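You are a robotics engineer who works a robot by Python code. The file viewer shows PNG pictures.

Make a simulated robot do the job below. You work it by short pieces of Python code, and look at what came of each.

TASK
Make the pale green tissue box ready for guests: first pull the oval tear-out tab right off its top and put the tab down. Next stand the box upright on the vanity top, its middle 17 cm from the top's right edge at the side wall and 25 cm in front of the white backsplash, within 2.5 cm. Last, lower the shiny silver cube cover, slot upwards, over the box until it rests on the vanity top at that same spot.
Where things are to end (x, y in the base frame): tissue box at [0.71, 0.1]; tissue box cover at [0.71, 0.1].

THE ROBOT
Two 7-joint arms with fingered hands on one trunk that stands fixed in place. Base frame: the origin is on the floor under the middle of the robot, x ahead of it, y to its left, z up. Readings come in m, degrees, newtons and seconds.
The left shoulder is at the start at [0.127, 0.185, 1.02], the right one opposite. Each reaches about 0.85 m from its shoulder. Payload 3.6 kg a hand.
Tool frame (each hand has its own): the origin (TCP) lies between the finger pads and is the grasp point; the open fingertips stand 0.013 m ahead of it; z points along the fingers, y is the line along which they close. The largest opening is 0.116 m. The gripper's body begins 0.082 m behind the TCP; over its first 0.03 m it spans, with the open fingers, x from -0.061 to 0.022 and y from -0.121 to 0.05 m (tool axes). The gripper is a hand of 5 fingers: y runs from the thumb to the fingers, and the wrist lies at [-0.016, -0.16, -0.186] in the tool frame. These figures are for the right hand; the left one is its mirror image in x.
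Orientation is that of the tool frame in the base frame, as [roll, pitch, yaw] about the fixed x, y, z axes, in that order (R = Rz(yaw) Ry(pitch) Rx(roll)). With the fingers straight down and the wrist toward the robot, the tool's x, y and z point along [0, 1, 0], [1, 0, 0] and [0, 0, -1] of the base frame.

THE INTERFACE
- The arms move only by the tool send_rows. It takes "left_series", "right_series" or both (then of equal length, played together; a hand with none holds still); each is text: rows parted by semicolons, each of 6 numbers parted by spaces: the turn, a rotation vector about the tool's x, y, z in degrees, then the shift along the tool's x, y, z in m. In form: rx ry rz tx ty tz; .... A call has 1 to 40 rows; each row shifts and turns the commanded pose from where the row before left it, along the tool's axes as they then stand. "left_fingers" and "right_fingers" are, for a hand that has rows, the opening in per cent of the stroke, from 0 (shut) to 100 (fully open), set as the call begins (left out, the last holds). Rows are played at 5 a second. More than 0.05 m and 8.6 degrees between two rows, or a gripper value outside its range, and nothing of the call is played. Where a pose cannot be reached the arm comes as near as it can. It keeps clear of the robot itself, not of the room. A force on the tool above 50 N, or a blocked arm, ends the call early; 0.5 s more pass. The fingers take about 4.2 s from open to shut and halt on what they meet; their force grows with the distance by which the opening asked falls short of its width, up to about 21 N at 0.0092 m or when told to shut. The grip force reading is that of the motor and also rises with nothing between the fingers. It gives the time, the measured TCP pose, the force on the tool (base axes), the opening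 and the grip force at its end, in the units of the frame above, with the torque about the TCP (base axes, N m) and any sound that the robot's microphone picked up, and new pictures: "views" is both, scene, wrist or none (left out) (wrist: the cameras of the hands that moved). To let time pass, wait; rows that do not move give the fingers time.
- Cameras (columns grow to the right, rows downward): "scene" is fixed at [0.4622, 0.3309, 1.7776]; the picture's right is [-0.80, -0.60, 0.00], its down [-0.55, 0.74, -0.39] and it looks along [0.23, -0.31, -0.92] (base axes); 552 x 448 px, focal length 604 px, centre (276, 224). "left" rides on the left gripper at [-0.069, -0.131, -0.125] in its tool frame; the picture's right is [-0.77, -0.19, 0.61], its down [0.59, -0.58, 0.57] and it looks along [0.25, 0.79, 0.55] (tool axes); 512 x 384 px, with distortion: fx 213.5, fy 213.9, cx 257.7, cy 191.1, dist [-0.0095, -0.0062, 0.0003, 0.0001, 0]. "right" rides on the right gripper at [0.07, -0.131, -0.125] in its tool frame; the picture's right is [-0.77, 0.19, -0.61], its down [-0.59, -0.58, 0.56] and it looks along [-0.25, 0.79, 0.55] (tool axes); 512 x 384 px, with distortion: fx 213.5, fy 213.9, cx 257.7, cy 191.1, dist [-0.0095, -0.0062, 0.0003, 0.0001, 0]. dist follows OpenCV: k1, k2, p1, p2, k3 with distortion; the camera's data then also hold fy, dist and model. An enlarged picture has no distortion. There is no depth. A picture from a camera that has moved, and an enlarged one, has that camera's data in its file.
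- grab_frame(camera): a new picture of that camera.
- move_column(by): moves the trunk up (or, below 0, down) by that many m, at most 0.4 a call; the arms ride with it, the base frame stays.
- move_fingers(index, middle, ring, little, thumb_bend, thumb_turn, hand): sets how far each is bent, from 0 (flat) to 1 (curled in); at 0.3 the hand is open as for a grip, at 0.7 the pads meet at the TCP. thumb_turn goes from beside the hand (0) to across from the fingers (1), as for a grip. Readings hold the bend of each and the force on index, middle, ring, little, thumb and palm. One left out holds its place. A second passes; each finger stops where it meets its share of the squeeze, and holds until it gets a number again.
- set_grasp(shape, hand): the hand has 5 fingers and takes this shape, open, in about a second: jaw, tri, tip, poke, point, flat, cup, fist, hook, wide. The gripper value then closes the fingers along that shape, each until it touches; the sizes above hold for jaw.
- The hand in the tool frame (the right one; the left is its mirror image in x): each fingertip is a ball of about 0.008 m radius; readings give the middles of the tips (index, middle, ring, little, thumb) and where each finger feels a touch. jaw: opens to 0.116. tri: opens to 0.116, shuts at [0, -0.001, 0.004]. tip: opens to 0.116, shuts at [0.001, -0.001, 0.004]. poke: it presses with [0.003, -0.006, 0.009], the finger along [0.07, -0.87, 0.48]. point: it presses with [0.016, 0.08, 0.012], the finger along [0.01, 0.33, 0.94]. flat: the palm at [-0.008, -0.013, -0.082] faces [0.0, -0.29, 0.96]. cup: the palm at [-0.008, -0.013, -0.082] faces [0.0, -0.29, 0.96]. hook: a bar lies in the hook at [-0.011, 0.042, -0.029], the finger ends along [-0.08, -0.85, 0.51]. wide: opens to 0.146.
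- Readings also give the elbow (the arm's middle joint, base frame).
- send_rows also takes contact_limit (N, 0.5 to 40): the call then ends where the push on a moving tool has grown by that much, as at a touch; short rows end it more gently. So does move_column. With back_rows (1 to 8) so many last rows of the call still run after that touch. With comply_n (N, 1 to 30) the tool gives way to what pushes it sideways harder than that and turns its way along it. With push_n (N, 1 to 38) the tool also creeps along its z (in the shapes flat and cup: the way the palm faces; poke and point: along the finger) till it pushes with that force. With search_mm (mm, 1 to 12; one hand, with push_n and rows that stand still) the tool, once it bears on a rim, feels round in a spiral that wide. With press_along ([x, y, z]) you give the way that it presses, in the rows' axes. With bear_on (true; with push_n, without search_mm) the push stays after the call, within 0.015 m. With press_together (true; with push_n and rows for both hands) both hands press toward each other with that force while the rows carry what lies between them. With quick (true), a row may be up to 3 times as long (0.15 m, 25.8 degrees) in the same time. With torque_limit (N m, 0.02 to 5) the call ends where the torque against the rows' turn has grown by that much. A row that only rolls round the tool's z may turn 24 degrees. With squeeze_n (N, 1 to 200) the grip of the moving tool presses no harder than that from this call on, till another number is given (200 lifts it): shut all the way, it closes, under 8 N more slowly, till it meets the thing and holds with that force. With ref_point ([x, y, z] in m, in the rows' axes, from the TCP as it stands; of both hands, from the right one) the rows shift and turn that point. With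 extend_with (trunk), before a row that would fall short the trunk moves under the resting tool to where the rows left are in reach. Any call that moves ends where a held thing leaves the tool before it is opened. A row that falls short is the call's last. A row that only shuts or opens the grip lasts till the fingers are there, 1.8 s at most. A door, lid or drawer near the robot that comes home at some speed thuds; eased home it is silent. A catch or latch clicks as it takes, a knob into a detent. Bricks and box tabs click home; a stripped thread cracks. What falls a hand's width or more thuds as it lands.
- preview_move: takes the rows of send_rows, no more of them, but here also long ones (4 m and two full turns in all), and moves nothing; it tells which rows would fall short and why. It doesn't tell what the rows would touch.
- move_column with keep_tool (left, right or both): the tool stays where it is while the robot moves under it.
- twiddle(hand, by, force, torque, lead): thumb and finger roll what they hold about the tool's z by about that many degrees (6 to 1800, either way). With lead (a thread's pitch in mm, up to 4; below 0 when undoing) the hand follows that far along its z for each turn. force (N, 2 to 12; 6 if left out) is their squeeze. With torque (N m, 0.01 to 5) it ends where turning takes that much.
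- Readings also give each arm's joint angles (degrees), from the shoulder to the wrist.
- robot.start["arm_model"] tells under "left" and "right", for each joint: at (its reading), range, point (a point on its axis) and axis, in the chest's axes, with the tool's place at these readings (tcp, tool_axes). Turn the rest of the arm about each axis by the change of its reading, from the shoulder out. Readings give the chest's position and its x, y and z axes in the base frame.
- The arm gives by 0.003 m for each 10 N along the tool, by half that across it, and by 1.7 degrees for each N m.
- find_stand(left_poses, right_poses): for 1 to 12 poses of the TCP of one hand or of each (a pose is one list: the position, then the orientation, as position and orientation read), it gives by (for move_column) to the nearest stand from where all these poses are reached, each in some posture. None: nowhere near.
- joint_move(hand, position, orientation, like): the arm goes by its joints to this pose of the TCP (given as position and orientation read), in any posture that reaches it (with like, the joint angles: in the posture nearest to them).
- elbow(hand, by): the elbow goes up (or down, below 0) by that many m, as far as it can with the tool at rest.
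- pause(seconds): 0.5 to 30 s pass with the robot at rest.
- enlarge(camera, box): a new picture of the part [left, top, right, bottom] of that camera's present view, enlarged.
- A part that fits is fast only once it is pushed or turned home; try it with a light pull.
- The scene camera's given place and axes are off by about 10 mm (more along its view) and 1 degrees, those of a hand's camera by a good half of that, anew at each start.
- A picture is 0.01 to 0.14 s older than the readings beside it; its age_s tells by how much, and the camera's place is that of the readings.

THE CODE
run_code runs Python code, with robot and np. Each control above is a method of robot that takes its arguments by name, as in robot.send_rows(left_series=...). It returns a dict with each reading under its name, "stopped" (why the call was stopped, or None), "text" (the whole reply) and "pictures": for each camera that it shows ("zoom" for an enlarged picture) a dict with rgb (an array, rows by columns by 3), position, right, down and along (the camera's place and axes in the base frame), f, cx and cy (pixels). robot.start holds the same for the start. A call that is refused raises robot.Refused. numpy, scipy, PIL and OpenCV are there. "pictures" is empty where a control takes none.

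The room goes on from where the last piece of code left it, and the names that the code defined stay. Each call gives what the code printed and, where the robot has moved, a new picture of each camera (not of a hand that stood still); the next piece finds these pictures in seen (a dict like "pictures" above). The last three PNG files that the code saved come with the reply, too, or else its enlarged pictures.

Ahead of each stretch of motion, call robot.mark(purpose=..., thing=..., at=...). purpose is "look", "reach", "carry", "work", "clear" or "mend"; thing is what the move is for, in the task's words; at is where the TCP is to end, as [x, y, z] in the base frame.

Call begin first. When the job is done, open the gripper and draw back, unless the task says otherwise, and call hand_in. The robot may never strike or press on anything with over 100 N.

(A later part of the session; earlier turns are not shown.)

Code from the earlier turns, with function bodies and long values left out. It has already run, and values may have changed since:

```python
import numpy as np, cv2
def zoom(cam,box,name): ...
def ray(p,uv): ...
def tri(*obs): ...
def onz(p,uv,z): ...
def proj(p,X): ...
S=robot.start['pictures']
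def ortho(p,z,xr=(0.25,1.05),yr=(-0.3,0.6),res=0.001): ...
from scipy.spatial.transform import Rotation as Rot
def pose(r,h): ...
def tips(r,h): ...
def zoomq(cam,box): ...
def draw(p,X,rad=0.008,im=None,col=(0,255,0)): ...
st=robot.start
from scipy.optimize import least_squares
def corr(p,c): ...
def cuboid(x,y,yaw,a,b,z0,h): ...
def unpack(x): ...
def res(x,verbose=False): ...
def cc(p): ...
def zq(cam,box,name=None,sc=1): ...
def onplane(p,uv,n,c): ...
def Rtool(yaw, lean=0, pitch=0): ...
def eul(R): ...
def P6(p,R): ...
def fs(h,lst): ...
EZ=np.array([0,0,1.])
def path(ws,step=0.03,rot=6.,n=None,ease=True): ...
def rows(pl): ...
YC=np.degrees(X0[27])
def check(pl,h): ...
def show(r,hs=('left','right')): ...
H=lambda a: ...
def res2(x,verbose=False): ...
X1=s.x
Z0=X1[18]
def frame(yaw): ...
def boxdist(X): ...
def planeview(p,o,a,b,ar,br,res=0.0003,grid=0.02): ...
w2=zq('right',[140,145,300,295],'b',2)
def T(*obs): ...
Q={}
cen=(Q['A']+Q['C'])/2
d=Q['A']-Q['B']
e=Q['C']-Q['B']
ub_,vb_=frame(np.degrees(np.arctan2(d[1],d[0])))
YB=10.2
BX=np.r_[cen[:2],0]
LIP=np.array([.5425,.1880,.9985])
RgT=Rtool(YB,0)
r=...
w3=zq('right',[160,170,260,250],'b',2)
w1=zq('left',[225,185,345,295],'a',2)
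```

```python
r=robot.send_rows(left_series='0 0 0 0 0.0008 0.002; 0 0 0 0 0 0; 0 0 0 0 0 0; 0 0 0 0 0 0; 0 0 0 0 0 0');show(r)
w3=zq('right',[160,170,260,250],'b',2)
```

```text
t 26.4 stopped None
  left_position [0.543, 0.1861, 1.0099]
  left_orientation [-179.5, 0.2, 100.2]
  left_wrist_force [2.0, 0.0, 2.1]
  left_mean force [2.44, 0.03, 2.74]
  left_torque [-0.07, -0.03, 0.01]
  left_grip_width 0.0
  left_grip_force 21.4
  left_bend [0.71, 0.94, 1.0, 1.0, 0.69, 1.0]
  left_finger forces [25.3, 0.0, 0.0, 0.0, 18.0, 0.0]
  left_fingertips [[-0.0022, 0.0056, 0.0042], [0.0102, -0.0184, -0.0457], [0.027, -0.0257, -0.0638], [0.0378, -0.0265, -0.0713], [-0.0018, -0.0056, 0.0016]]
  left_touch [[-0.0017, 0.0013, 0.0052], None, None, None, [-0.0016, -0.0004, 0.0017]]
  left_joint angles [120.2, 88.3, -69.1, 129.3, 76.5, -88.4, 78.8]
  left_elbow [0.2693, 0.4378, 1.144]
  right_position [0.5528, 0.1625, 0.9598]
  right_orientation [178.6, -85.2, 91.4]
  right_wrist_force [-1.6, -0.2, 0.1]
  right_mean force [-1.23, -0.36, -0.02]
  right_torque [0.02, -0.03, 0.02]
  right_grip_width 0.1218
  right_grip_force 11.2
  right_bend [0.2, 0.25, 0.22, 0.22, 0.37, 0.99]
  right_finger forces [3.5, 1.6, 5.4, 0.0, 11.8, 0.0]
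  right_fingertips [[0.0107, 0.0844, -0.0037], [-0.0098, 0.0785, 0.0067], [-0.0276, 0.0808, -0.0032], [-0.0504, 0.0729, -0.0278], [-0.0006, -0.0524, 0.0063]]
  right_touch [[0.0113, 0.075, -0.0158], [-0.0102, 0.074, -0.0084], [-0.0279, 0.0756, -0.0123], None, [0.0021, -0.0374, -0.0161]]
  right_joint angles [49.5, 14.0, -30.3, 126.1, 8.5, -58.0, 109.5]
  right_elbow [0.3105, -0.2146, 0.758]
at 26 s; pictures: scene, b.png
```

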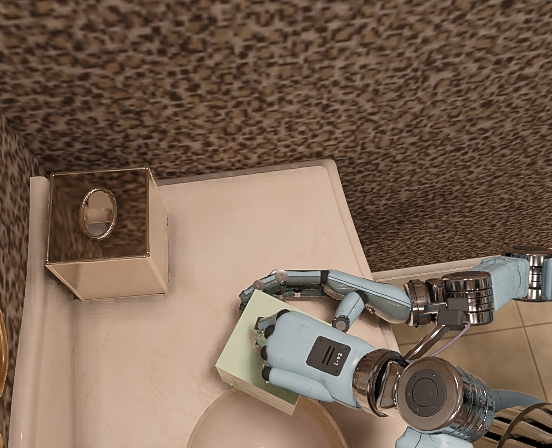

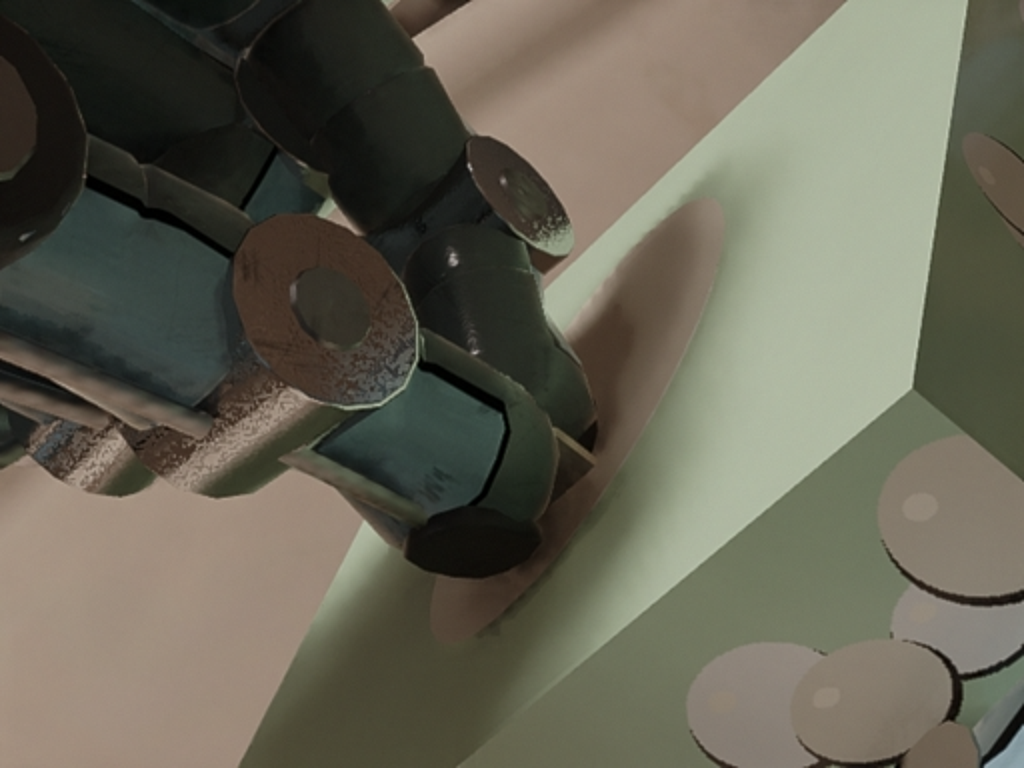

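```python
robot.mark(purpose='work',thing='oval tear-out tab',at=[.544,.187,1.05])
r=robot.send_rows(left_series='; '.join(['0 0 0 0 0.0002 -0.002']*6));show(r)
w3=zq('right',[140,150,360,345],'b',2);w1=zq('left',[215,150,400,335],'a',2)
```

```text
t 28.1 stopped None
  left_position [0.5456, 0.1879, 1.0208]
  left_orientation [-179.4, 0.1, 100.2]
  left_wrist_force [1.0, 0.4, 0.1]
  left_torque [0.0, 0.02, 0.0]
  left_grip_width 0.0
  left_grip_force 21.1
  left_bend [0.71, 0.95, 1.0, 1.0, 0.7, 1.0]
  left_finger forces [17.8, 0.0, 0.0, 0.0, 19.5, 0.1]
  left_fingertips [[-0.0017, 0.005, 0.0044], [0.01, -0.0168, -0.0467], [0.0266, -0.0249, -0.0662], [0.0376, -0.0272, -0.072], [-0.0018, -0.0056, 0.0016]]
  left_touch [[-0.0029, -0.0002, 0.0038], None, None, None, [-0.0023, -0.0024, 0.0034]]
  left_joint angles [121.1, 87.8, -68.4, 127.5, 77.7, -89.4, 77.3]
  left_elbow [0.2697, 0.4346, 1.1476]
  right_position [0.5531, 0.1626, 0.9597]
  right_orientation [179.8, -85.1, 90.3]
  right_wrist_force [-0.3, -0.4, -0.6]
  right_torque [0.02, -0.02, 0.05]
  right_grip_width 0.1219
  right_grip_force 10.9
  right_bend [0.2, 0.25, 0.23, 0.22, 0.37, 0.99]
  right_finger forces [3.6, 1.5, 5.7, 0.1, 11.3, 0.0]
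  right_fingertips [[0.0107, 0.0844, -0.0037], [-0.0098, 0.0785, 0.0067], [-0.0276, 0.0808, -0.0032], [-0.0504, 0.0729, -0.0278], [-0.0001, -0.0515, 0.0056]]
  right_touch [[0.0109, 0.0748, -0.0149], [-0.0101, 0.0734, -0.0081], [-0.0278, 0.0753, -0.0128], None, [0.0019, -0.0379, -0.0163]]
  right_joint angles [49.5, 14.0, -30.2, 126.1, 8.5, -58.2, 109.5]
  right_elbow [0.3089, -0.2119, 0.7577]
  heard pop
at 28 s; pictures: scene, left, b.png, a.png
```

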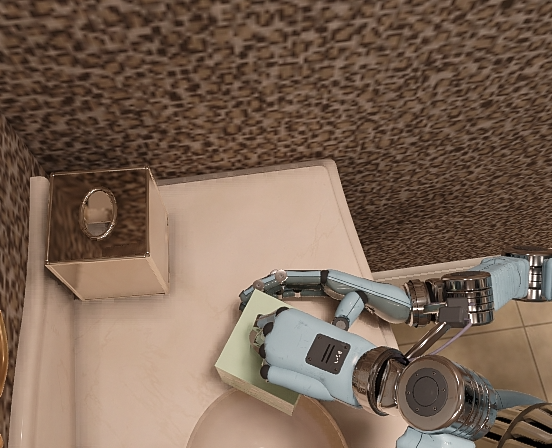

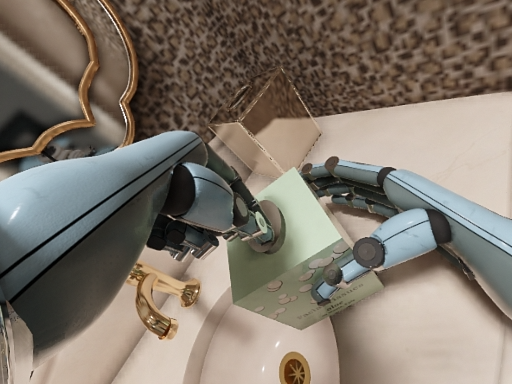

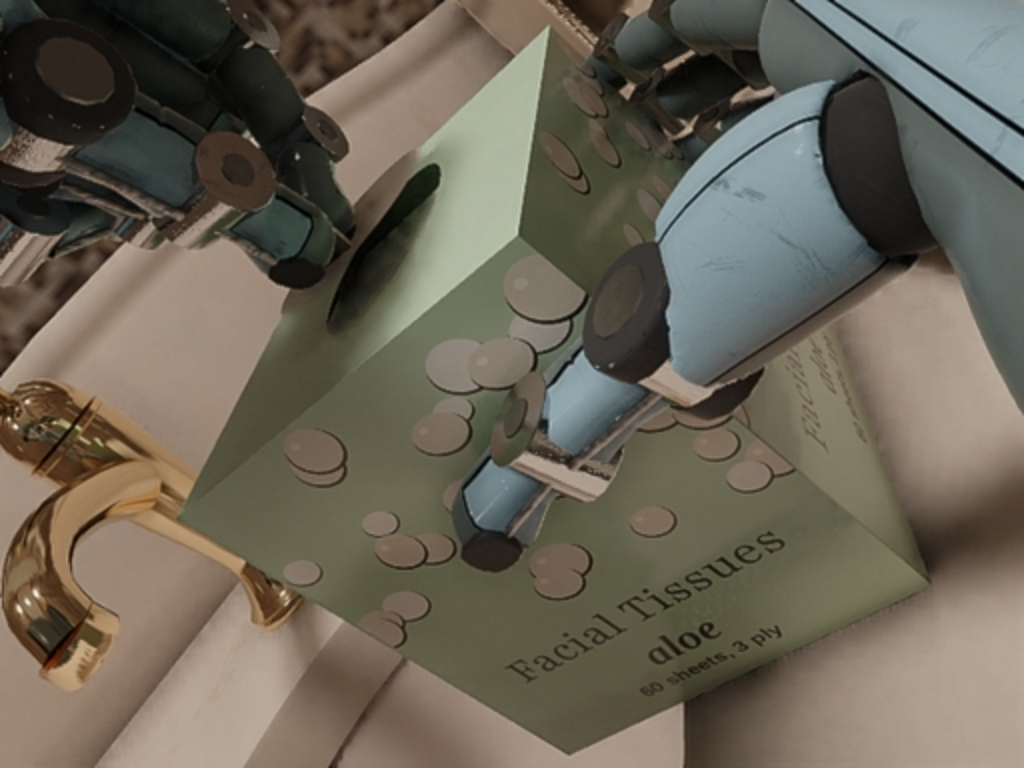

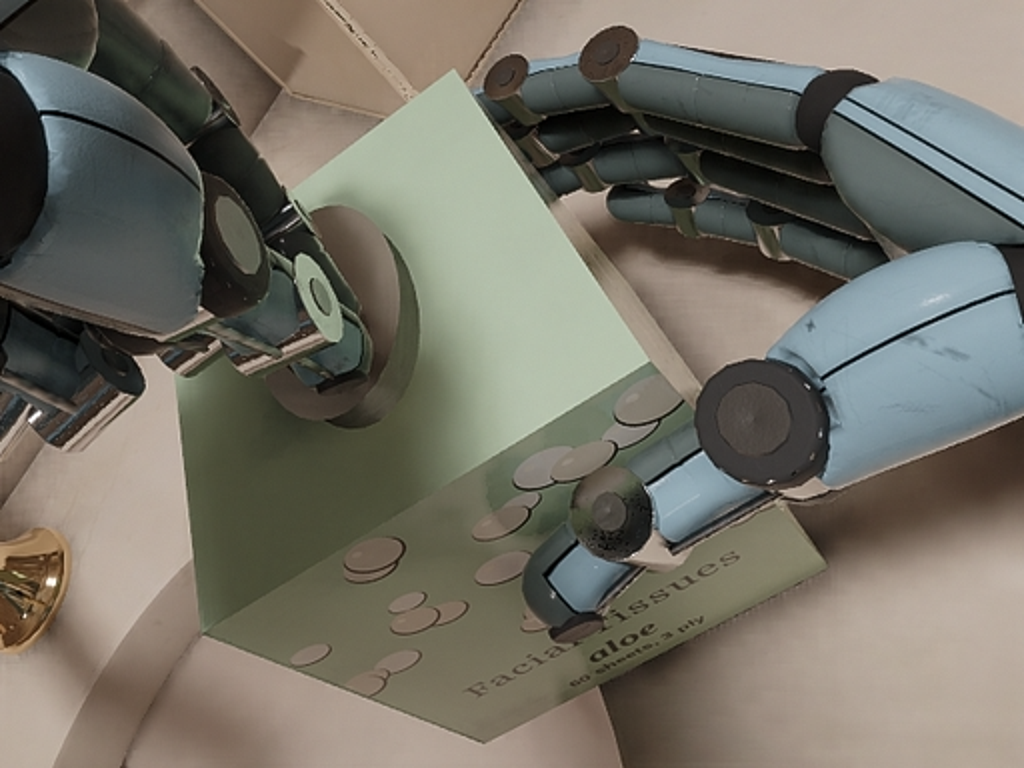

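```python
r5=r
def gf(c):
    p=robot.grab_frame(camera=c)['pictures'][c];p['cam']=c;return p
Ln=gf('left')
print('tip',tri((cc(w3),H((78,665))),(cc(Ln),(170,330)),(cc(S['left']),(339,292))))
print('base',tri((cc(w3),H((278,612))),(cc(Ln),(190,292)),(cc(S['left']),(296,287))))
FA=np.array([[.50,.36,.98],[.51,.37,1.02],[.54,.40,1.04],[.6,.46,1.1]])
pR,RR_=pose(r,'right');pL,RL_=pose(r,'left')
def Rz(a): return Rot.from_euler('z',a,degrees=True).as_matrix()
BOXREF=(BX.copy(),YB,pR.copy(),RR_.copy())
def handfor(c,yaw,dz):
    B,Y,p,R=BOXREF;M=Rz(yaw-Y);return np.r_[c[:2],dz]+M@(p-B),M@R
TAB=np.array([.63,.235,Z0+.0135])
plL=path([(pL,RL_),(np.array([.575,.215,1.05]),Rtool(10)),(np.array([.60,.24,1.035]),Rtool(10))],n=12)
plR=path([(pR,RR_),handfor(BX+[.004,-.008,0],YB,.014),handfor([.665,.055],2,.022)],n=12)
plL2=path([plL[-1],(TAB+.03*EZ,Rtool(10))],n=8)
pv=robot.preview_move(left_series=rows(plL+plL2[1:]),right_series=rows(plR+[plR[-1]]*8));print(pv['text'])
A=check(plR,'right');B=check(plL,'left');print(np.linalg.norm(A[:,:,None]-B[:,None],axis=-1).min((1,2)))
for yw in [YC-90,-45]:
    print(robot.preview_move(right_series=rows(plR+path([plR[-1],handfor([.705,.095],yw,0)])[1:]))['text'])
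```

```text
tip (array([0.5047, 0.3649, 0.9702]), array([0.0045, 0.0023, 0.0024]))
base (array([0.6   , 0.4732, 0.8705]), array([0.0125, 0.01  , 0.0029]))
every row is in reach
left fingertips at the last pose, as now bent (base frame): [[0.635, 0.234, 0.913], [0.611, 0.242, 0.963], [0.601, 0.256, 0.981], [0.596, 0.268, 0.988], [0.625, 0.232, 0.915]]
right fingertips at the last pose, as now bent (base frame): [[0.736, 0.013, 0.994], [0.732, 0.021, 0.972], [0.732, 0.011, 0.955], [0.721, -0.015, 0.935], [0.602, 0.041, 0.981]]
right side wall gap [0.208 0.205 0.199 0.189 0.177 0.163 0.146 0.128 0.11  0.091 0.074 0.06  0.05 ] back 0.266 zmin 0.902
left side wall gap [0.276 0.276 0.276 0.276 0.275 0.275 0.275 0.274 0.274 0.274 0.274 0.274 0.275] back 0.143 zmin 1.02
[0.0456 0.0452 0.0502 0.0625 0.0776 0.095  0.1114 0.1273 0.144  0.1608 0.1764 0.1895 0.1985]
every row is in reach
right fingertips at the last pose, as now bent (base frame): [[0.717, 0.014, 0.972], [0.722, 0.022, 0.95], [0.714, 0.015, 0.933], [0.687, 0.008, 0.913], [0.655, 0.135, 0.959]]
every row is in reach
right fingertips at the last pose, as now bent (base frame): [[0.722, 0.015, 0.972], [0.726, 0.023, 0.95], [0.719, 0.016, 0.933], [0.692, 0.007, 0.913], [0.652, 0.132, 0.959]]
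at 28 s; pictures: scene
```

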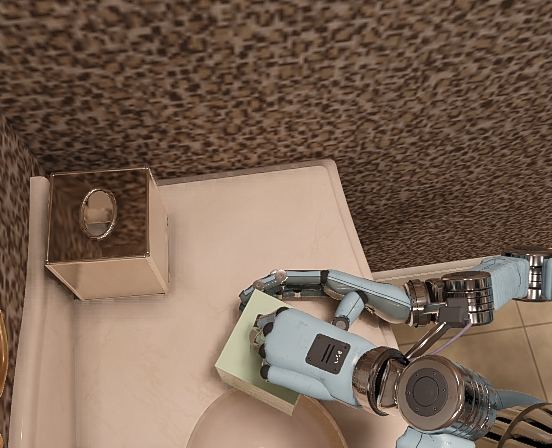

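```python
plL=path([(pL,RL_),(pL+[.006,.003,.028],Rtool(10)),(np.array([.585,.22,1.055]),Rtool(10)),(np.array([.62,.238,1.03]),Rtool(10))],n=15,ease=False)
plR=[(pR,RR_)]*2+path([(pR,RR_),handfor(BX+[.006,-.01,0],YB,.013),handfor([.66,.06],0,.02)],n=13)
print([round(a[0][2]-b[0][2]-(pL[2]-pR[2]),3) for a,b in zip(plL,plR)])
robot.mark(purpose='carry',thing='oval tear-out tab',at=[float(v) for v in TAB])
r=robot.send_rows(left_series=rows(plL),right_series=rows(plR));show(r)
w3=zq('right',[110,130,380,360],'b',2);w1=zq('left',[215,150,512,384],'a',2)
```

```text
[np.float64(0.0), np.float64(0.01), np.float64(0.019), np.float64(0.02), np.float64(0.016), np.float64(0.016), np.float64(0.017), np.float64(0.016), np.float64(0.016), np.float64(0.016), np.float64(0.014), np.float64(0.012), np.float64(0.007), np.float64(0.002), np.float64(-0.004), np.float64(-0.011)]
t 31.5 stopped None
  left_position [0.6201, 0.2385, 1.0296]
  left_orientation [179.7, 0.2, 99.9]
  left_wrist_force [-1.0, -0.3, 0.4]
  left_torque [-0.01, -0.02, -0.01]
  left_grip_width 0.0
  left_grip_force 21.3
  left_bend [0.71, 0.95, 1.0, 1.0, 0.7, 1.0]
  left_finger forces [18.2, 0.0, 0.0, 0.0, 19.7, 0.0]
  left_fingertips [[-0.0017, 0.005, 0.0044], [0.01, -0.0168, -0.0467], [0.0266, -0.0249, -0.0662], [0.0376, -0.0272, -0.072], [-0.0018, -0.0056, 0.0016]]
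  left_touch [[-0.0019, -0.0004, 0.0032], None, None, None, [-0.0025, -0.0008, 0.0033]]
  left_joint angles [115.6, 87.4, -68.7, 111.7, 73.9, -81.0, 62.3]
  left_elbow [0.2769, 0.4354, 1.1354]
  right_position [0.6471, 0.0335, 0.98]
  right_orientation [-178.5, -85.1, 78.1]
  right_wrist_force [-0.9, -0.1, -1.2]
  right_torque [-0.08, 0.0, -0.01]
  right_grip_width 0.1218
  right_grip_force 10.7
  right_bend [0.2, 0.25, 0.22, 0.22, 0.37, 0.99]
  right_finger forces [3.5, 1.7, 5.7, 0.0, 10.7, 0.0]
  right_fingertips [[0.0107, 0.0844, -0.0037], [-0.0098, 0.0785, 0.0067], [-0.0276, 0.0808, -0.0032], [-0.0504, 0.0729, -0.0278], [-0.0008, -0.0527, 0.0063]]
  right_touch [[0.0108, 0.0751, -0.0137], [-0.01, 0.0744, -0.0092], [-0.0276, 0.0758, -0.0128], None, [0.002, -0.0374, -0.0167]]
  right_joint angles [49.7, 26.4, -15.2, 121.5, 20.4, -54.8, 106.9]
  right_elbow [0.3187, -0.2829, 0.7817]
at 31 s; pictures: scene, right, left, b.png, a.png
```

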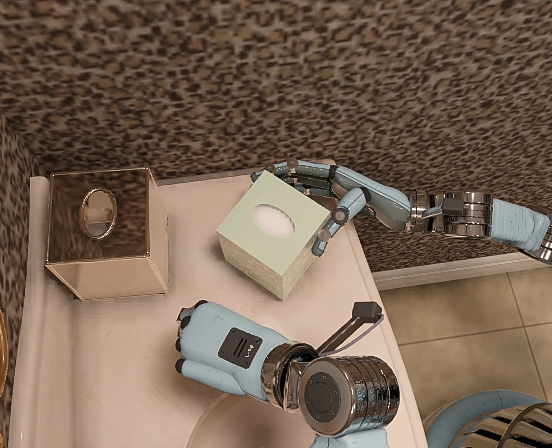

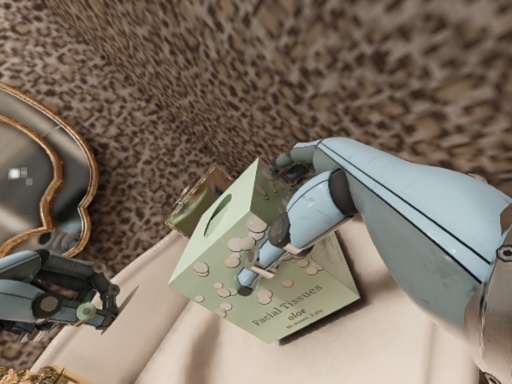

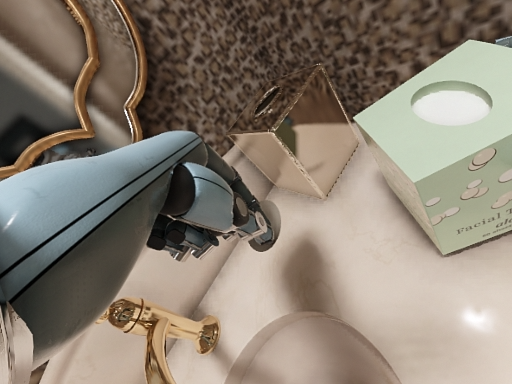

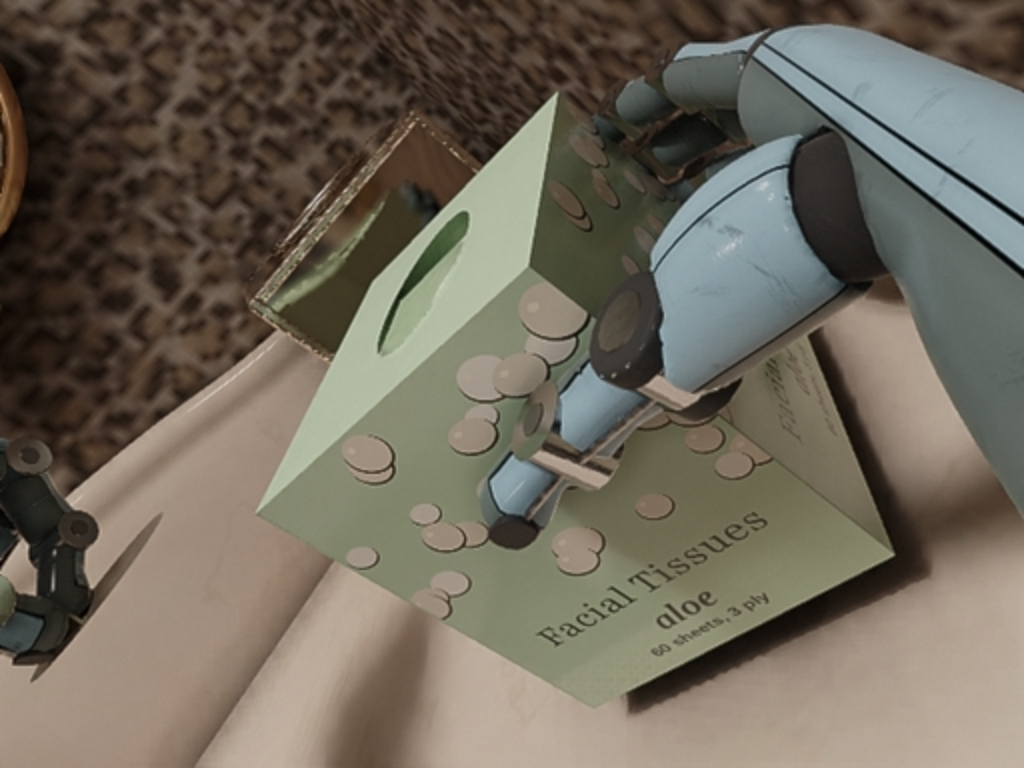

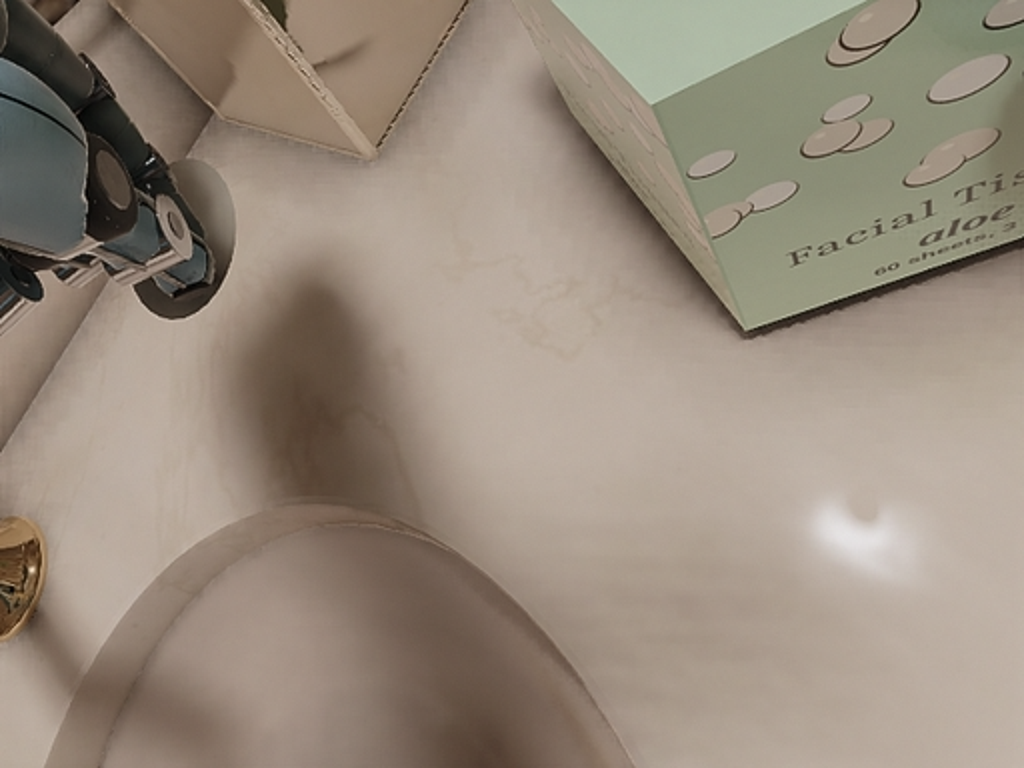

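```python
r6=r
s6=zq('scene',[200,155,360,310],'c',2);l6=zq('left',[340,25,512,270],'a',2);R6=w3
robot.mark(purpose='carry',thing='oval tear-out tab',at=[float(v) for v in TAB])
r=robot.send_rows(left_series=rows(path([pose(r,'left'),(TAB+.014*EZ,Rtool(10))],n=9)));print(r['stopped'],r['left_position'],r['left_wrist_force'],r['left_elbow'])
assert r['stopped'] is None
r=robot.send_rows(left_series='; '.join(['0 0 0 0 0 0.002']*10),contact_limit=2);show(r)
_=zq('left',[215,170,345,280],'b',2)
```

```text
None [0.6288, 0.2351, 0.9014] [0.7, -0.1, -0.1] [0.2797, 0.4468, 1.0956]
t 37.1 stopped stopped in row 10 (left hand): the force on the tool changed by as much as was asked; the commanded pose now lies on the row's line, as far along as the tool got
  left_position [0.6288, 0.2348, 0.8831]
  left_orientation [179.9, -0.3, 99.8]
  left_wrist_force [0.1, -0.5, 0.9]
  left_torque [0.04, -0.02, 0.04]
  left_grip_width 0.0
  left_grip_force 21.0
  left_bend [0.71, 0.95, 1.0, 1.0, 0.7, 1.0]
  left_finger forces [20.0, 0.0, 0.1, 0.0, 20.0, 0.0]
  left_fingertips [[-0.0037, 0.0038, 0.0044], [0.01, -0.0168, -0.0467], [0.0266, -0.0249, -0.0662], [0.0376, -0.0272, -0.072], [-0.0013, -0.0067, 0.0021]]
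  left_touch [[-0.0034, 0.0, 0.0042], None, None, None, [-0.0025, -0.0008, 0.002]]
  left_joint angles [100.4, 86.6, -76.5, 120.8, 55.4, -69.1, 77.4]
  left_elbow [0.2824, 0.4459, 1.0933]
  right_position [0.6467, 0.0334, 0.9802]
  right_orientation [-178.5, -85.1, 78.1]
  right_wrist_force [-0.6, 0.1, -1.3]
  right_torque [-0.01, 0.04, -0.02]
  right_grip_width 0.1218
  right_grip_force 10.6
  right_bend [0.2, 0.25, 0.22, 0.22, 0.37, 0.99]
  right_finger forces [3.6, 1.6, 5.7, 0.0, 10.7, 0.1]
  right_fingertips [[0.0107, 0.0844, -0.0037], [-0.0098, 0.0785, 0.0067], [-0.0276, 0.0808, -0.0032], [-0.0504, 0.0729, -0.0278], [-0.0008, -0.0527, 0.0063]]
  right_touch [[0.0112, 0.0751, -0.0139], [-0.0097, 0.0734, -0.0085], [-0.0276, 0.0745, -0.0129], None, [0.0019, -0.0367, -0.0157]]
  right_joint angles [49.8, 26.4, -15.1, 121.7, 20.4, -54.9, 106.9]
  right_elbow [0.3208, -0.2825, 0.7831]
  stopped in row 10 (left hand) the force on the tool changed by as much as was asked; the commanded pose now lies on the row's line, as far along as the tool got
at 37 s; pictures: scene, left, c.png, a.png, b.png
```

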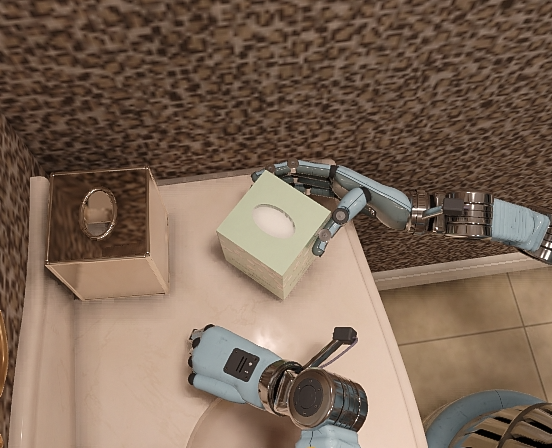

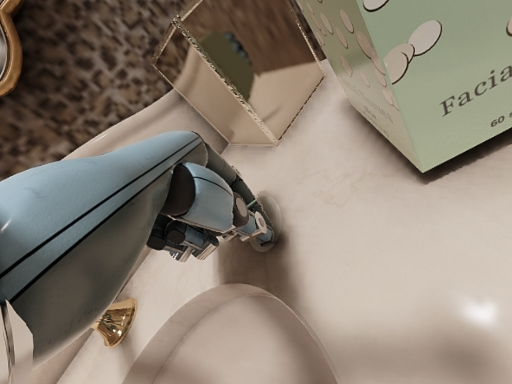

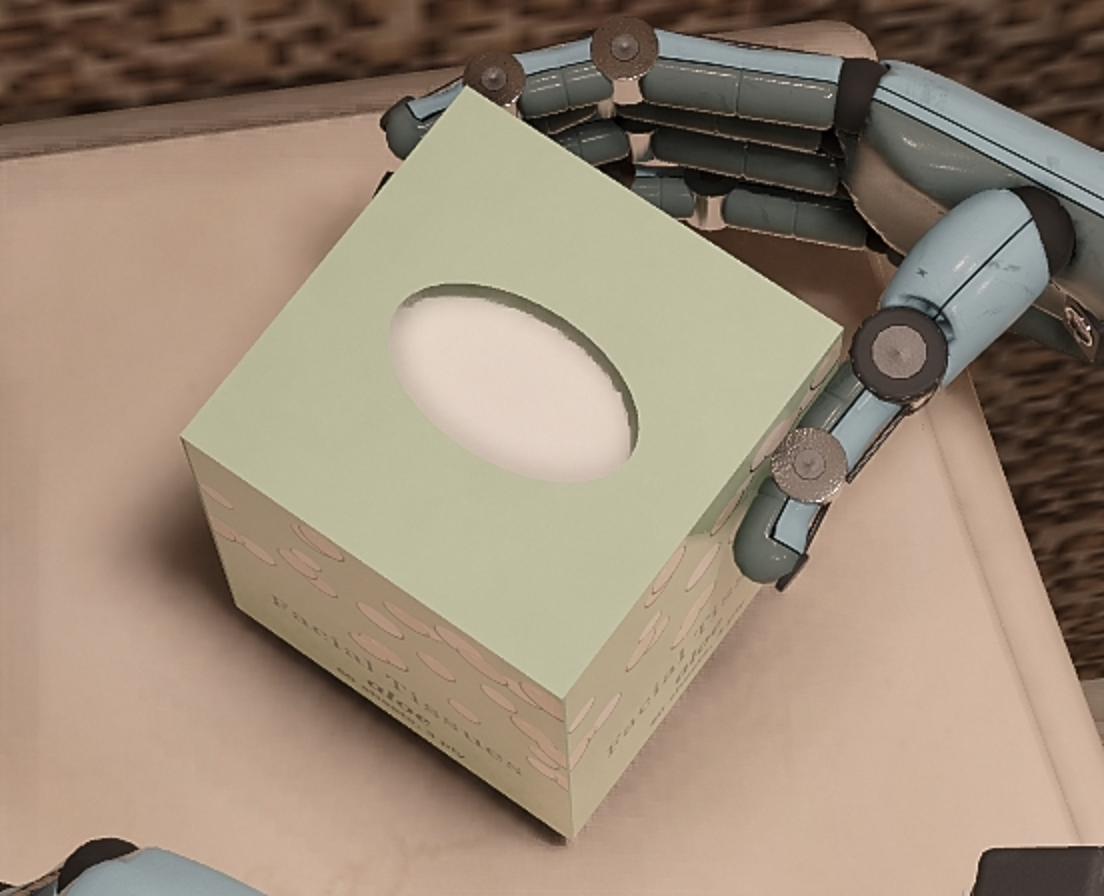

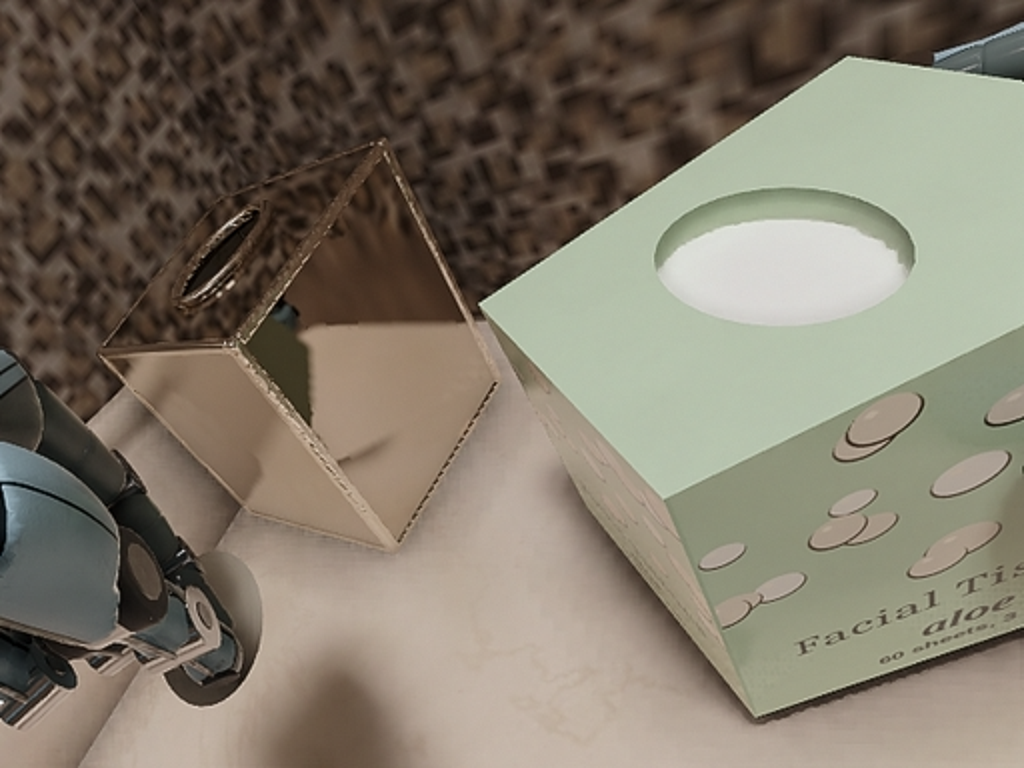

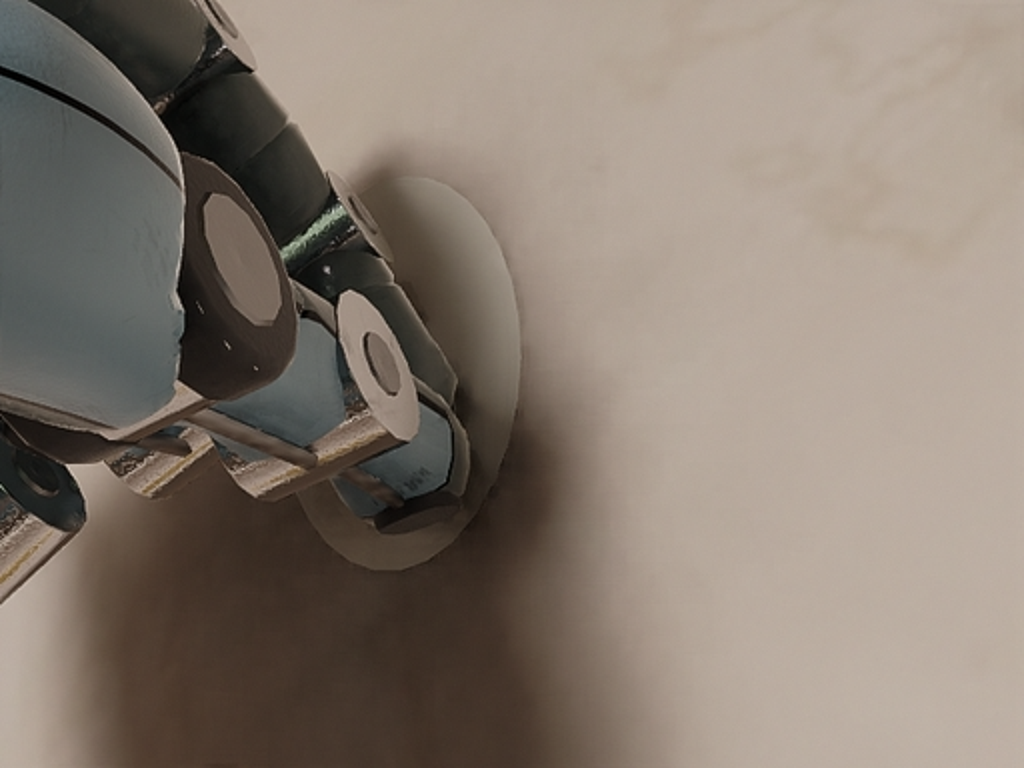

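```python
r7=r
l7=zq('left',[140,0,340,155],'a',2);s7=zq('scene',[35,158,180,308],'b',2)
def fitcub(obs,dims,x0,free_dims=False,verbose=True):
    def corners(x):
        d=dims if not free_dims else x[6:9]
        Cn=cuboid(0,0,0,d[0],d[1],0,d[2]);M=Rot.from_euler('xyz',x[3:6]).as_matrix()
        return {k:x[:3]+M@v for k,v in Cn.items()}
    def f(x):
        Cn=corners(x);return np.concatenate([proj(cc(p),Cn[k])-H(uv) for k,v in obs.items() for p,uv in v])
    s=least_squares(f,np.r_[x0,dims] if free_dims else np.array(x0,float))
    if verbose: print('pos',s.x[:3],'rpy',np.degrees(s.x[3:6]),s.x[6:],'rms',np.sqrt(np.mean(s.fun**2)).round(2))
    return s.x,corners(s.x)
obs6={'A':[(s6,(466,85)),(l6,(848,56)),(R6,(557,92))],'B':[(s6,(843,324)),(R6,(529,267))],'C':[(s6,(564,700)),(l6,(665,497)),(R6,(256,512))],'D':[(s6,(180,436)),(l6,(478,304))],
 'Cb':[(s6,(572,840)),(l6,(757,717)),(R6,(595,708))],'Db':[(s6,(235,604))],'Bb':[(R6,(895,553))]}
xb,Cb=fitcub(obs6,[.1113,.1113,.126],[.66,.06,.89,0,0,0],True)
```

```text
pos [0.659  0.0581 0.8918] rpy [-2.2559  0.8032  0.567 ] [0.1097 0.1106 0.1238] rms 1.38
at 37 s; pictures: a.png, b.png
```

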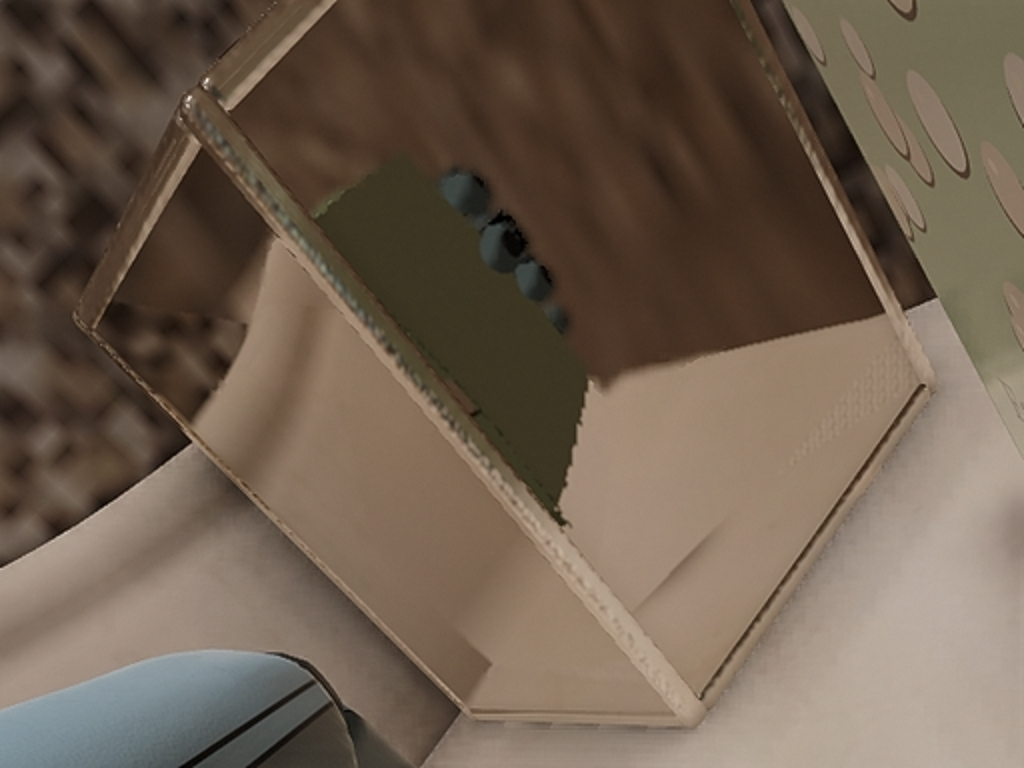

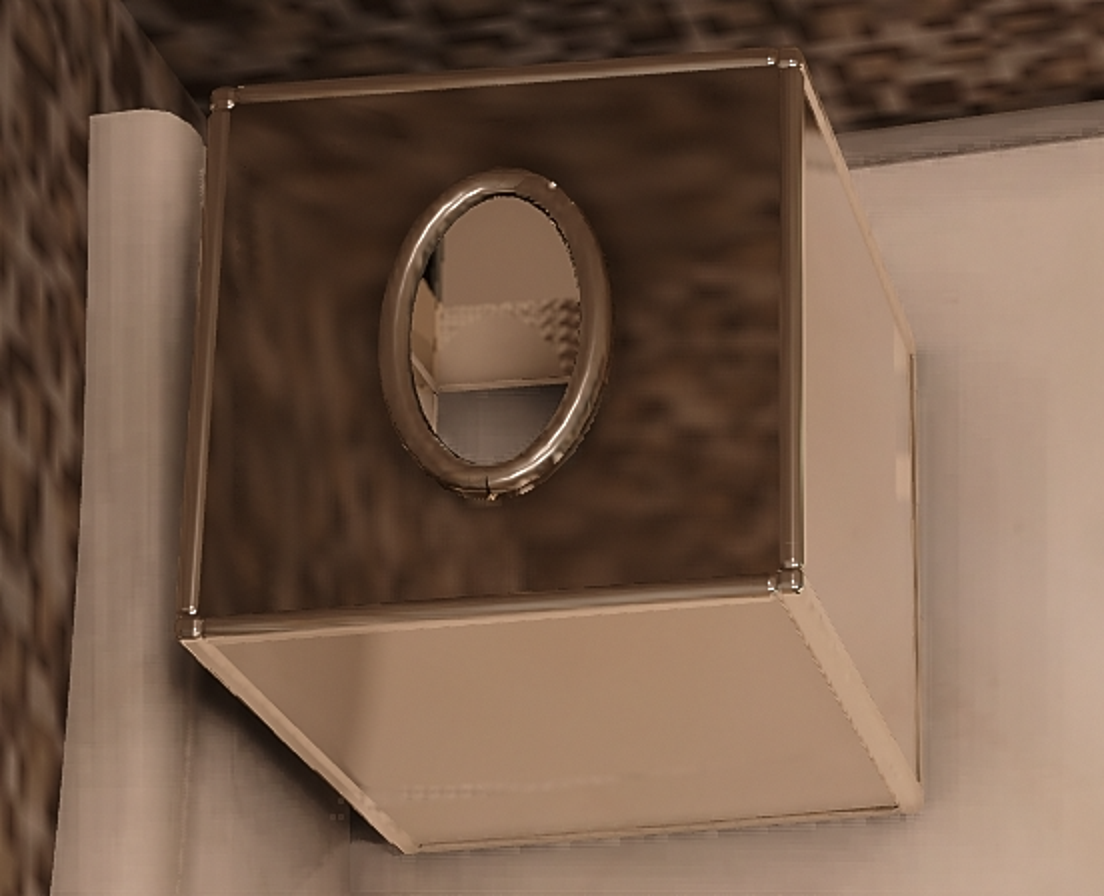

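```python
obsC={'A':[(s7,(223,102))],'B':[(s7,(790,62)),(l6,(381,146))],'C':[(s7,(791,583)),(l6,(235,348)),(l7,(199,106))],'D':[(s7,(190,629)),(l6,(103,353)),(l7,(88,316))],
 'Cb':[(s7,(911,801)),(l6,(391,547)),(l7,(692,716))],'Db':[(s7,(410,846)),(l7,(475,714))],'Bb':[(l7,(926,386)),(l6,(495,383))]}
def res3(x,verbose=False):
    r=list(res2(x[:49]));C=unpack(x)
    V=cuboid(*x[49:56])
    Cn=cuboid(0,0,0,x[22],x[23],0,x[24]);M=Rot.from_euler('xyz',x[59:62]).as_matrix();B={k:x[56:59]+M@v for k,v in Cn.items()}
    for ob,Mo in [(obsC,V),(obs6,B)]:
        for k,v in ob.items():
            for p,uv in v:
                e=proj(corr(p,C[p['cam']]),Mo[k])-H(uv);r+=list(e/1.2)
                if verbose:print(k,p['cam'],e)
    r.append((x[18]-.8705)/.001)
    return np.array(r)
s=least_squares(res3,np.r_[X1,X1[25:30],.872,.163,xb[:6]]);X2=s.x;res3(X2,True)
CAL=unpack(X2);print(s.cost,CAL);print(X2[18:31]);print(X2[49:56],np.degrees(X2[51]));print(X2[56:59],np.degrees(X2[59:62]))
CV=np.r_[X2[49:51],0];YC=np.degrees(X2[51]);uc,vc=frame(YC);ZC=X2[54]+X2[55]+.0025;print(ZC)
```

```text
A scene [ 3.089  -7.1185]
B scene [ 0.7614 -4.2024]
B left [ 0.8034 13.336 ]
C scene [-2.5651  2.8098]
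C left [ 7.8931 10.0441]
C left [ 5.7436 -2.3943]
D scene [-0.5816 -0.8577]
D left [1.251  8.9012]
D left [-15.1241  -1.7222]
Cb scene [ 0.0308 -4.6277]
Cb left [1.5656 5.7501]
Cb left [2.9871 3.0544]
Db scene [  1.2038 -10.5862]
Db left [-8.3375  2.3691]
Bb left [-6.2314  3.6429]
Bb left [-5.2821  5.7206]
A scene [ -0.4721 -21.4713]
A left [-10.7858   6.0983]
A right [-0.6506  4.7078]
B scene [ 9.7645 -8.9581]
B right [-10.9265   0.6287]
C scene [-3.2924 -0.3647]
C left [ 9.513  -1.4324]
C right [-3.5862 17.2741]
D scene [-12.9412 -12.6255]
D left [-2.5862 -0.6028]
Cb scene [-3.057   2.3871]
Cb left [-7.9337 -4.314 ]
Cb right [ 7.1757 21.7612]
Db scene [-10.091   -7.2905]
Bb right [13.524   8.5637]
27216.316438728227 {'scene': array([ 0.0196,  0.0258,  0.0704, -0.022 , -0.0114, -0.032 ]), 'left': array([-0.0435,  0.0334, -0.0063, -0.0161,  0.0573,  0.0073]), 'right': array([-0.0238,  0.0399, -0.0151,  0.0253, -0.0637,  0.0607])}
[0.8798 0.5571 0.2028 0.5639 0.1055 0.1074 0.1178 0.7906 0.2273 0.7318 0.1185 0.1188 0.1586]
[0.7897 0.2285 0.7411 0.1161 0.1175 0.8829 0.1486] 42.45975304203051
[0.6228 0.0972 0.9064] [-0.9718  1.1395  1.5037]
1.03400076946286
at 37 s; pictures: none, as the robot has not moved
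```

```python
pR,RR=pose(st,'right');pL,RL=pose(st,'left')
s=least_squares(res3,np.r_[X1,X1[25:30],.872,.163,xb[:6]]);X2=s.x;res3(X2,True)
CAL=unpack(X2);print(s.cost,CAL);print(X2[18:31]);print(X2[49:56],np.degrees(X2[51]));print(X2[56:59],np.degrees(X2[59:62]))
CV=np.r_[X2[49:51],0];YC=np.degrees(X2[51]);uc,vc=frame(YC);ZC=X2[54]+X2[55]+.0025;print(ZC)
```

```text
A scene [1.0297 0.757 ]
B scene [-0.8254  0.1396]
B left [-0.0826 -0.109 ]
C scene [-0.53    0.3742]
C left [-0.2335 -1.3406]
C left [0.2537 0.9822]
D scene [0.1048 1.009 ]
D left [-0.6281 -0.2299]
D left [-2.2325 -0.0855]
Cb scene [-0.3346  0.5556]
Cb left [1.4263 0.5638]
Cb left [ 2.0704 -0.2478]
Db scene [-0.7767 -1.5494]
Db left [-0.1097 -1.5565]
Bb left [ 0.8118 -0.1418]
Bb left [ 0.4534 -0.907 ]
A scene [-1.6069 -0.7355]
A left [-2.4702 -2.0621]
A right [ 2.2003 -1.4731]
B scene [0.7416 2.6047]
B right [ 0.9254 -0.7979]
C scene [0.6752 0.3549]
C left [-0.4042  0.816 ]
C right [0.5979 0.9315]
D scene [-0.9545 -1.4211]
D left [-0.8783 -1.7777]
Cb scene [1.7305 0.8566]
Cb left [-0.6181  0.0363]
Cb right [-0.3308  0.5251]
Db scene [ 0.6269 -0.2664]
Bb right [0.6984 0.868 ]
58.310055508302234 {'scene': array([-0.0002, -0.0037,  0.0198,  0.0032,  0.0035, -0.0058]), 'left': array([-0.0044,  0.0001,  0.0024, -0.0137,  0.0057, -0.0054]), 'right': array([-0.0036, -0.0004, -0.0094, -0.0111,  0.0018, -0.002 ])}
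[0.8729 0.5924 0.1768 0.5643 0.111  0.111  0.1246 0.8457 0.1994 0.7256 0.1279 0.1276 0.1638]
[0.8475 0.1994 0.7284 0.1272 0.1271 0.8707 0.1618] 41.73205823345488
[0.6606 0.0578 0.8908] [-2.3061  0.8807  0.5985]
1.0349739415297072
at 37 s; pictures: none, as the robot has not moved
```

```python
Z0=.871
pr,Rr=pose(r6,'right');Mb=Rot.from_euler('xyz',X2[59:62]).as_matrix();cb=X2[56:59].copy()
def handfor2(c,yaw):
    M=Rz(yaw)@Mb.T;return np.array(c)+M@(pr-cb),M@Rr
TGT=np.array([.708,.099,0])
LN=-38;RgC=Rtool(YC-90,LN)
gC=CV+0.006*uc+0.011*vc+(ZC-.011)*EZ
preC=gC+.06*EZ-.03*uc
pl_,Rl_=pose(r,'left')
plL=[(pl_,Rl_),(pl_+.0005*EZ,Rl_),(pl_+.0015*EZ,Rl_)]+path([(pl_+.003*EZ,Rl_),(pl_+.05*EZ,Rl_),(np.array([.665,.235,1.07]),Rtool(-5,-8)),(preC,RgC)],n=22)
plR=[pose(r,'right')]*11+path([pose(r,'right'),handfor2(TGT+(Z0+.012)*EZ,-45)],n=14)
print(len(plL),len(plR))
A=check(plR,'right');B=check(plL,'left');print(np.linalg.norm(A[:,:,None]-B[:,None],axis=-1).min((1,2)))
print('left cam',B[:,6])
pv=robot.preview_move(left_series=rows(plL),right_series=rows(plR));print(pv['text'])
for ln in [-32,-35,-38,-42]:
    Rg=Rtool(YC-90,ln);g=gC
    pl=plL[::3]+[(preC,Rg),(g,Rg),(g+.02*EZ+.004*vc-.006*uc,Rg),(g+.06*EZ+.02*vc-.012*uc,Rg),(g+.15*EZ+.04*vc-.025*uc,Rg),(g-CV+TGT+.15*EZ,Rg),(g-CV+TGT,Rg)]
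    print(ln,robot.preview_move(left_series=rows(pl))['text'].split('left fingertips')[0])
```

```text
26 26
right side wall gap [0.061 0.061 0.061 0.061 0.061 0.061 0.061 0.061 0.061 0.061 0.061 0.061 0.064 0.067 0.069 0.069 0.071 0.072 0.075 0.078 0.081 0.084 0.086 0.088
 0.089 0.09 ] back 0.281 zmin 0.912
left side wall gap [0.25  0.25  0.25  0.25  0.25  0.25  0.25  0.25  0.248 0.243 0.235 0.226 0.216 0.207 0.196 0.183 0.17  0.155 0.14  0.125 0.11  0.097 0.084 0.074
 0.065 0.058] back 0.099 zmin 0.883
[0.1071 0.1072 0.1075 0.1079 0.1107 0.1156 0.1231 0.1336 0.1491 0.1695 0.1826 0.1949 0.2037 0.202  0.1987 0.1951 0.1914 0.188  0.1852 0.1835 0.1828
 0.1819 0.1786 0.1771 0.175  0.173 ]
left cam [[0.5115 0.1428 1.0075]
 [0.5115 0.1428 1.008 ]
 [0.5115 0.1428 1.009 ]
 [0.5115 0.1428 1.0105]
 [0.5115 0.1428 1.0195]
 [0.5115 0.1428 1.0318]
 [0.5115 0.1428 1.0469]
 [0.5116 0.1429 1.0647]
 [0.5122 0.1438 1.0871]
 [0.5137 0.1457 1.1132]
 [0.5161 0.1487 1.1402]
 [0.5195 0.1526 1.1642]
 [0.5238 0.1571 1.1803]
 [0.5287 0.1615 1.1842]
 [0.5344 0.1652 1.1835]
 [0.541  0.1684 1.1816]
 [0.5486 0.1715 1.1784]
 [0.5573 0.1746 1.1743]
 [0.5668 0.1778 1.1695]
 [0.5773 0.1813 1.1642]
 [0.5883 0.185  1.1589]
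 [0.5996 0.1888 1.1537]
 [0.6106 0.1926 1.149 ]
 [0.6208 0.1961 1.145 ]
 [0.6296 0.1991 1.1417]
 [0.6364 0.2015 1.1394]]
every row is in reach
left fingertips at the last pose, as now bent (base frame): [[0.825, 0.189, 1.079], [0.796, 0.191, 1.127], [0.791, 0.198, 1.151], [0.794, 0.203, 1.164], [0.818, 0.198, 1.082]]
right fingertips at the last pose, as now bent (base frame): [[0.722, 0.018, 0.982], [0.726, 0.027, 0.961], [0.72, 0.02, 0.943], [0.694, 0.012, 0.922], [0.654, 0.136, 0.969]]
-32 every row is in reach

-35 every row is in reach

-38 every row is in reach

-42 every row is in reach
at 37 s; pictures: scene
```

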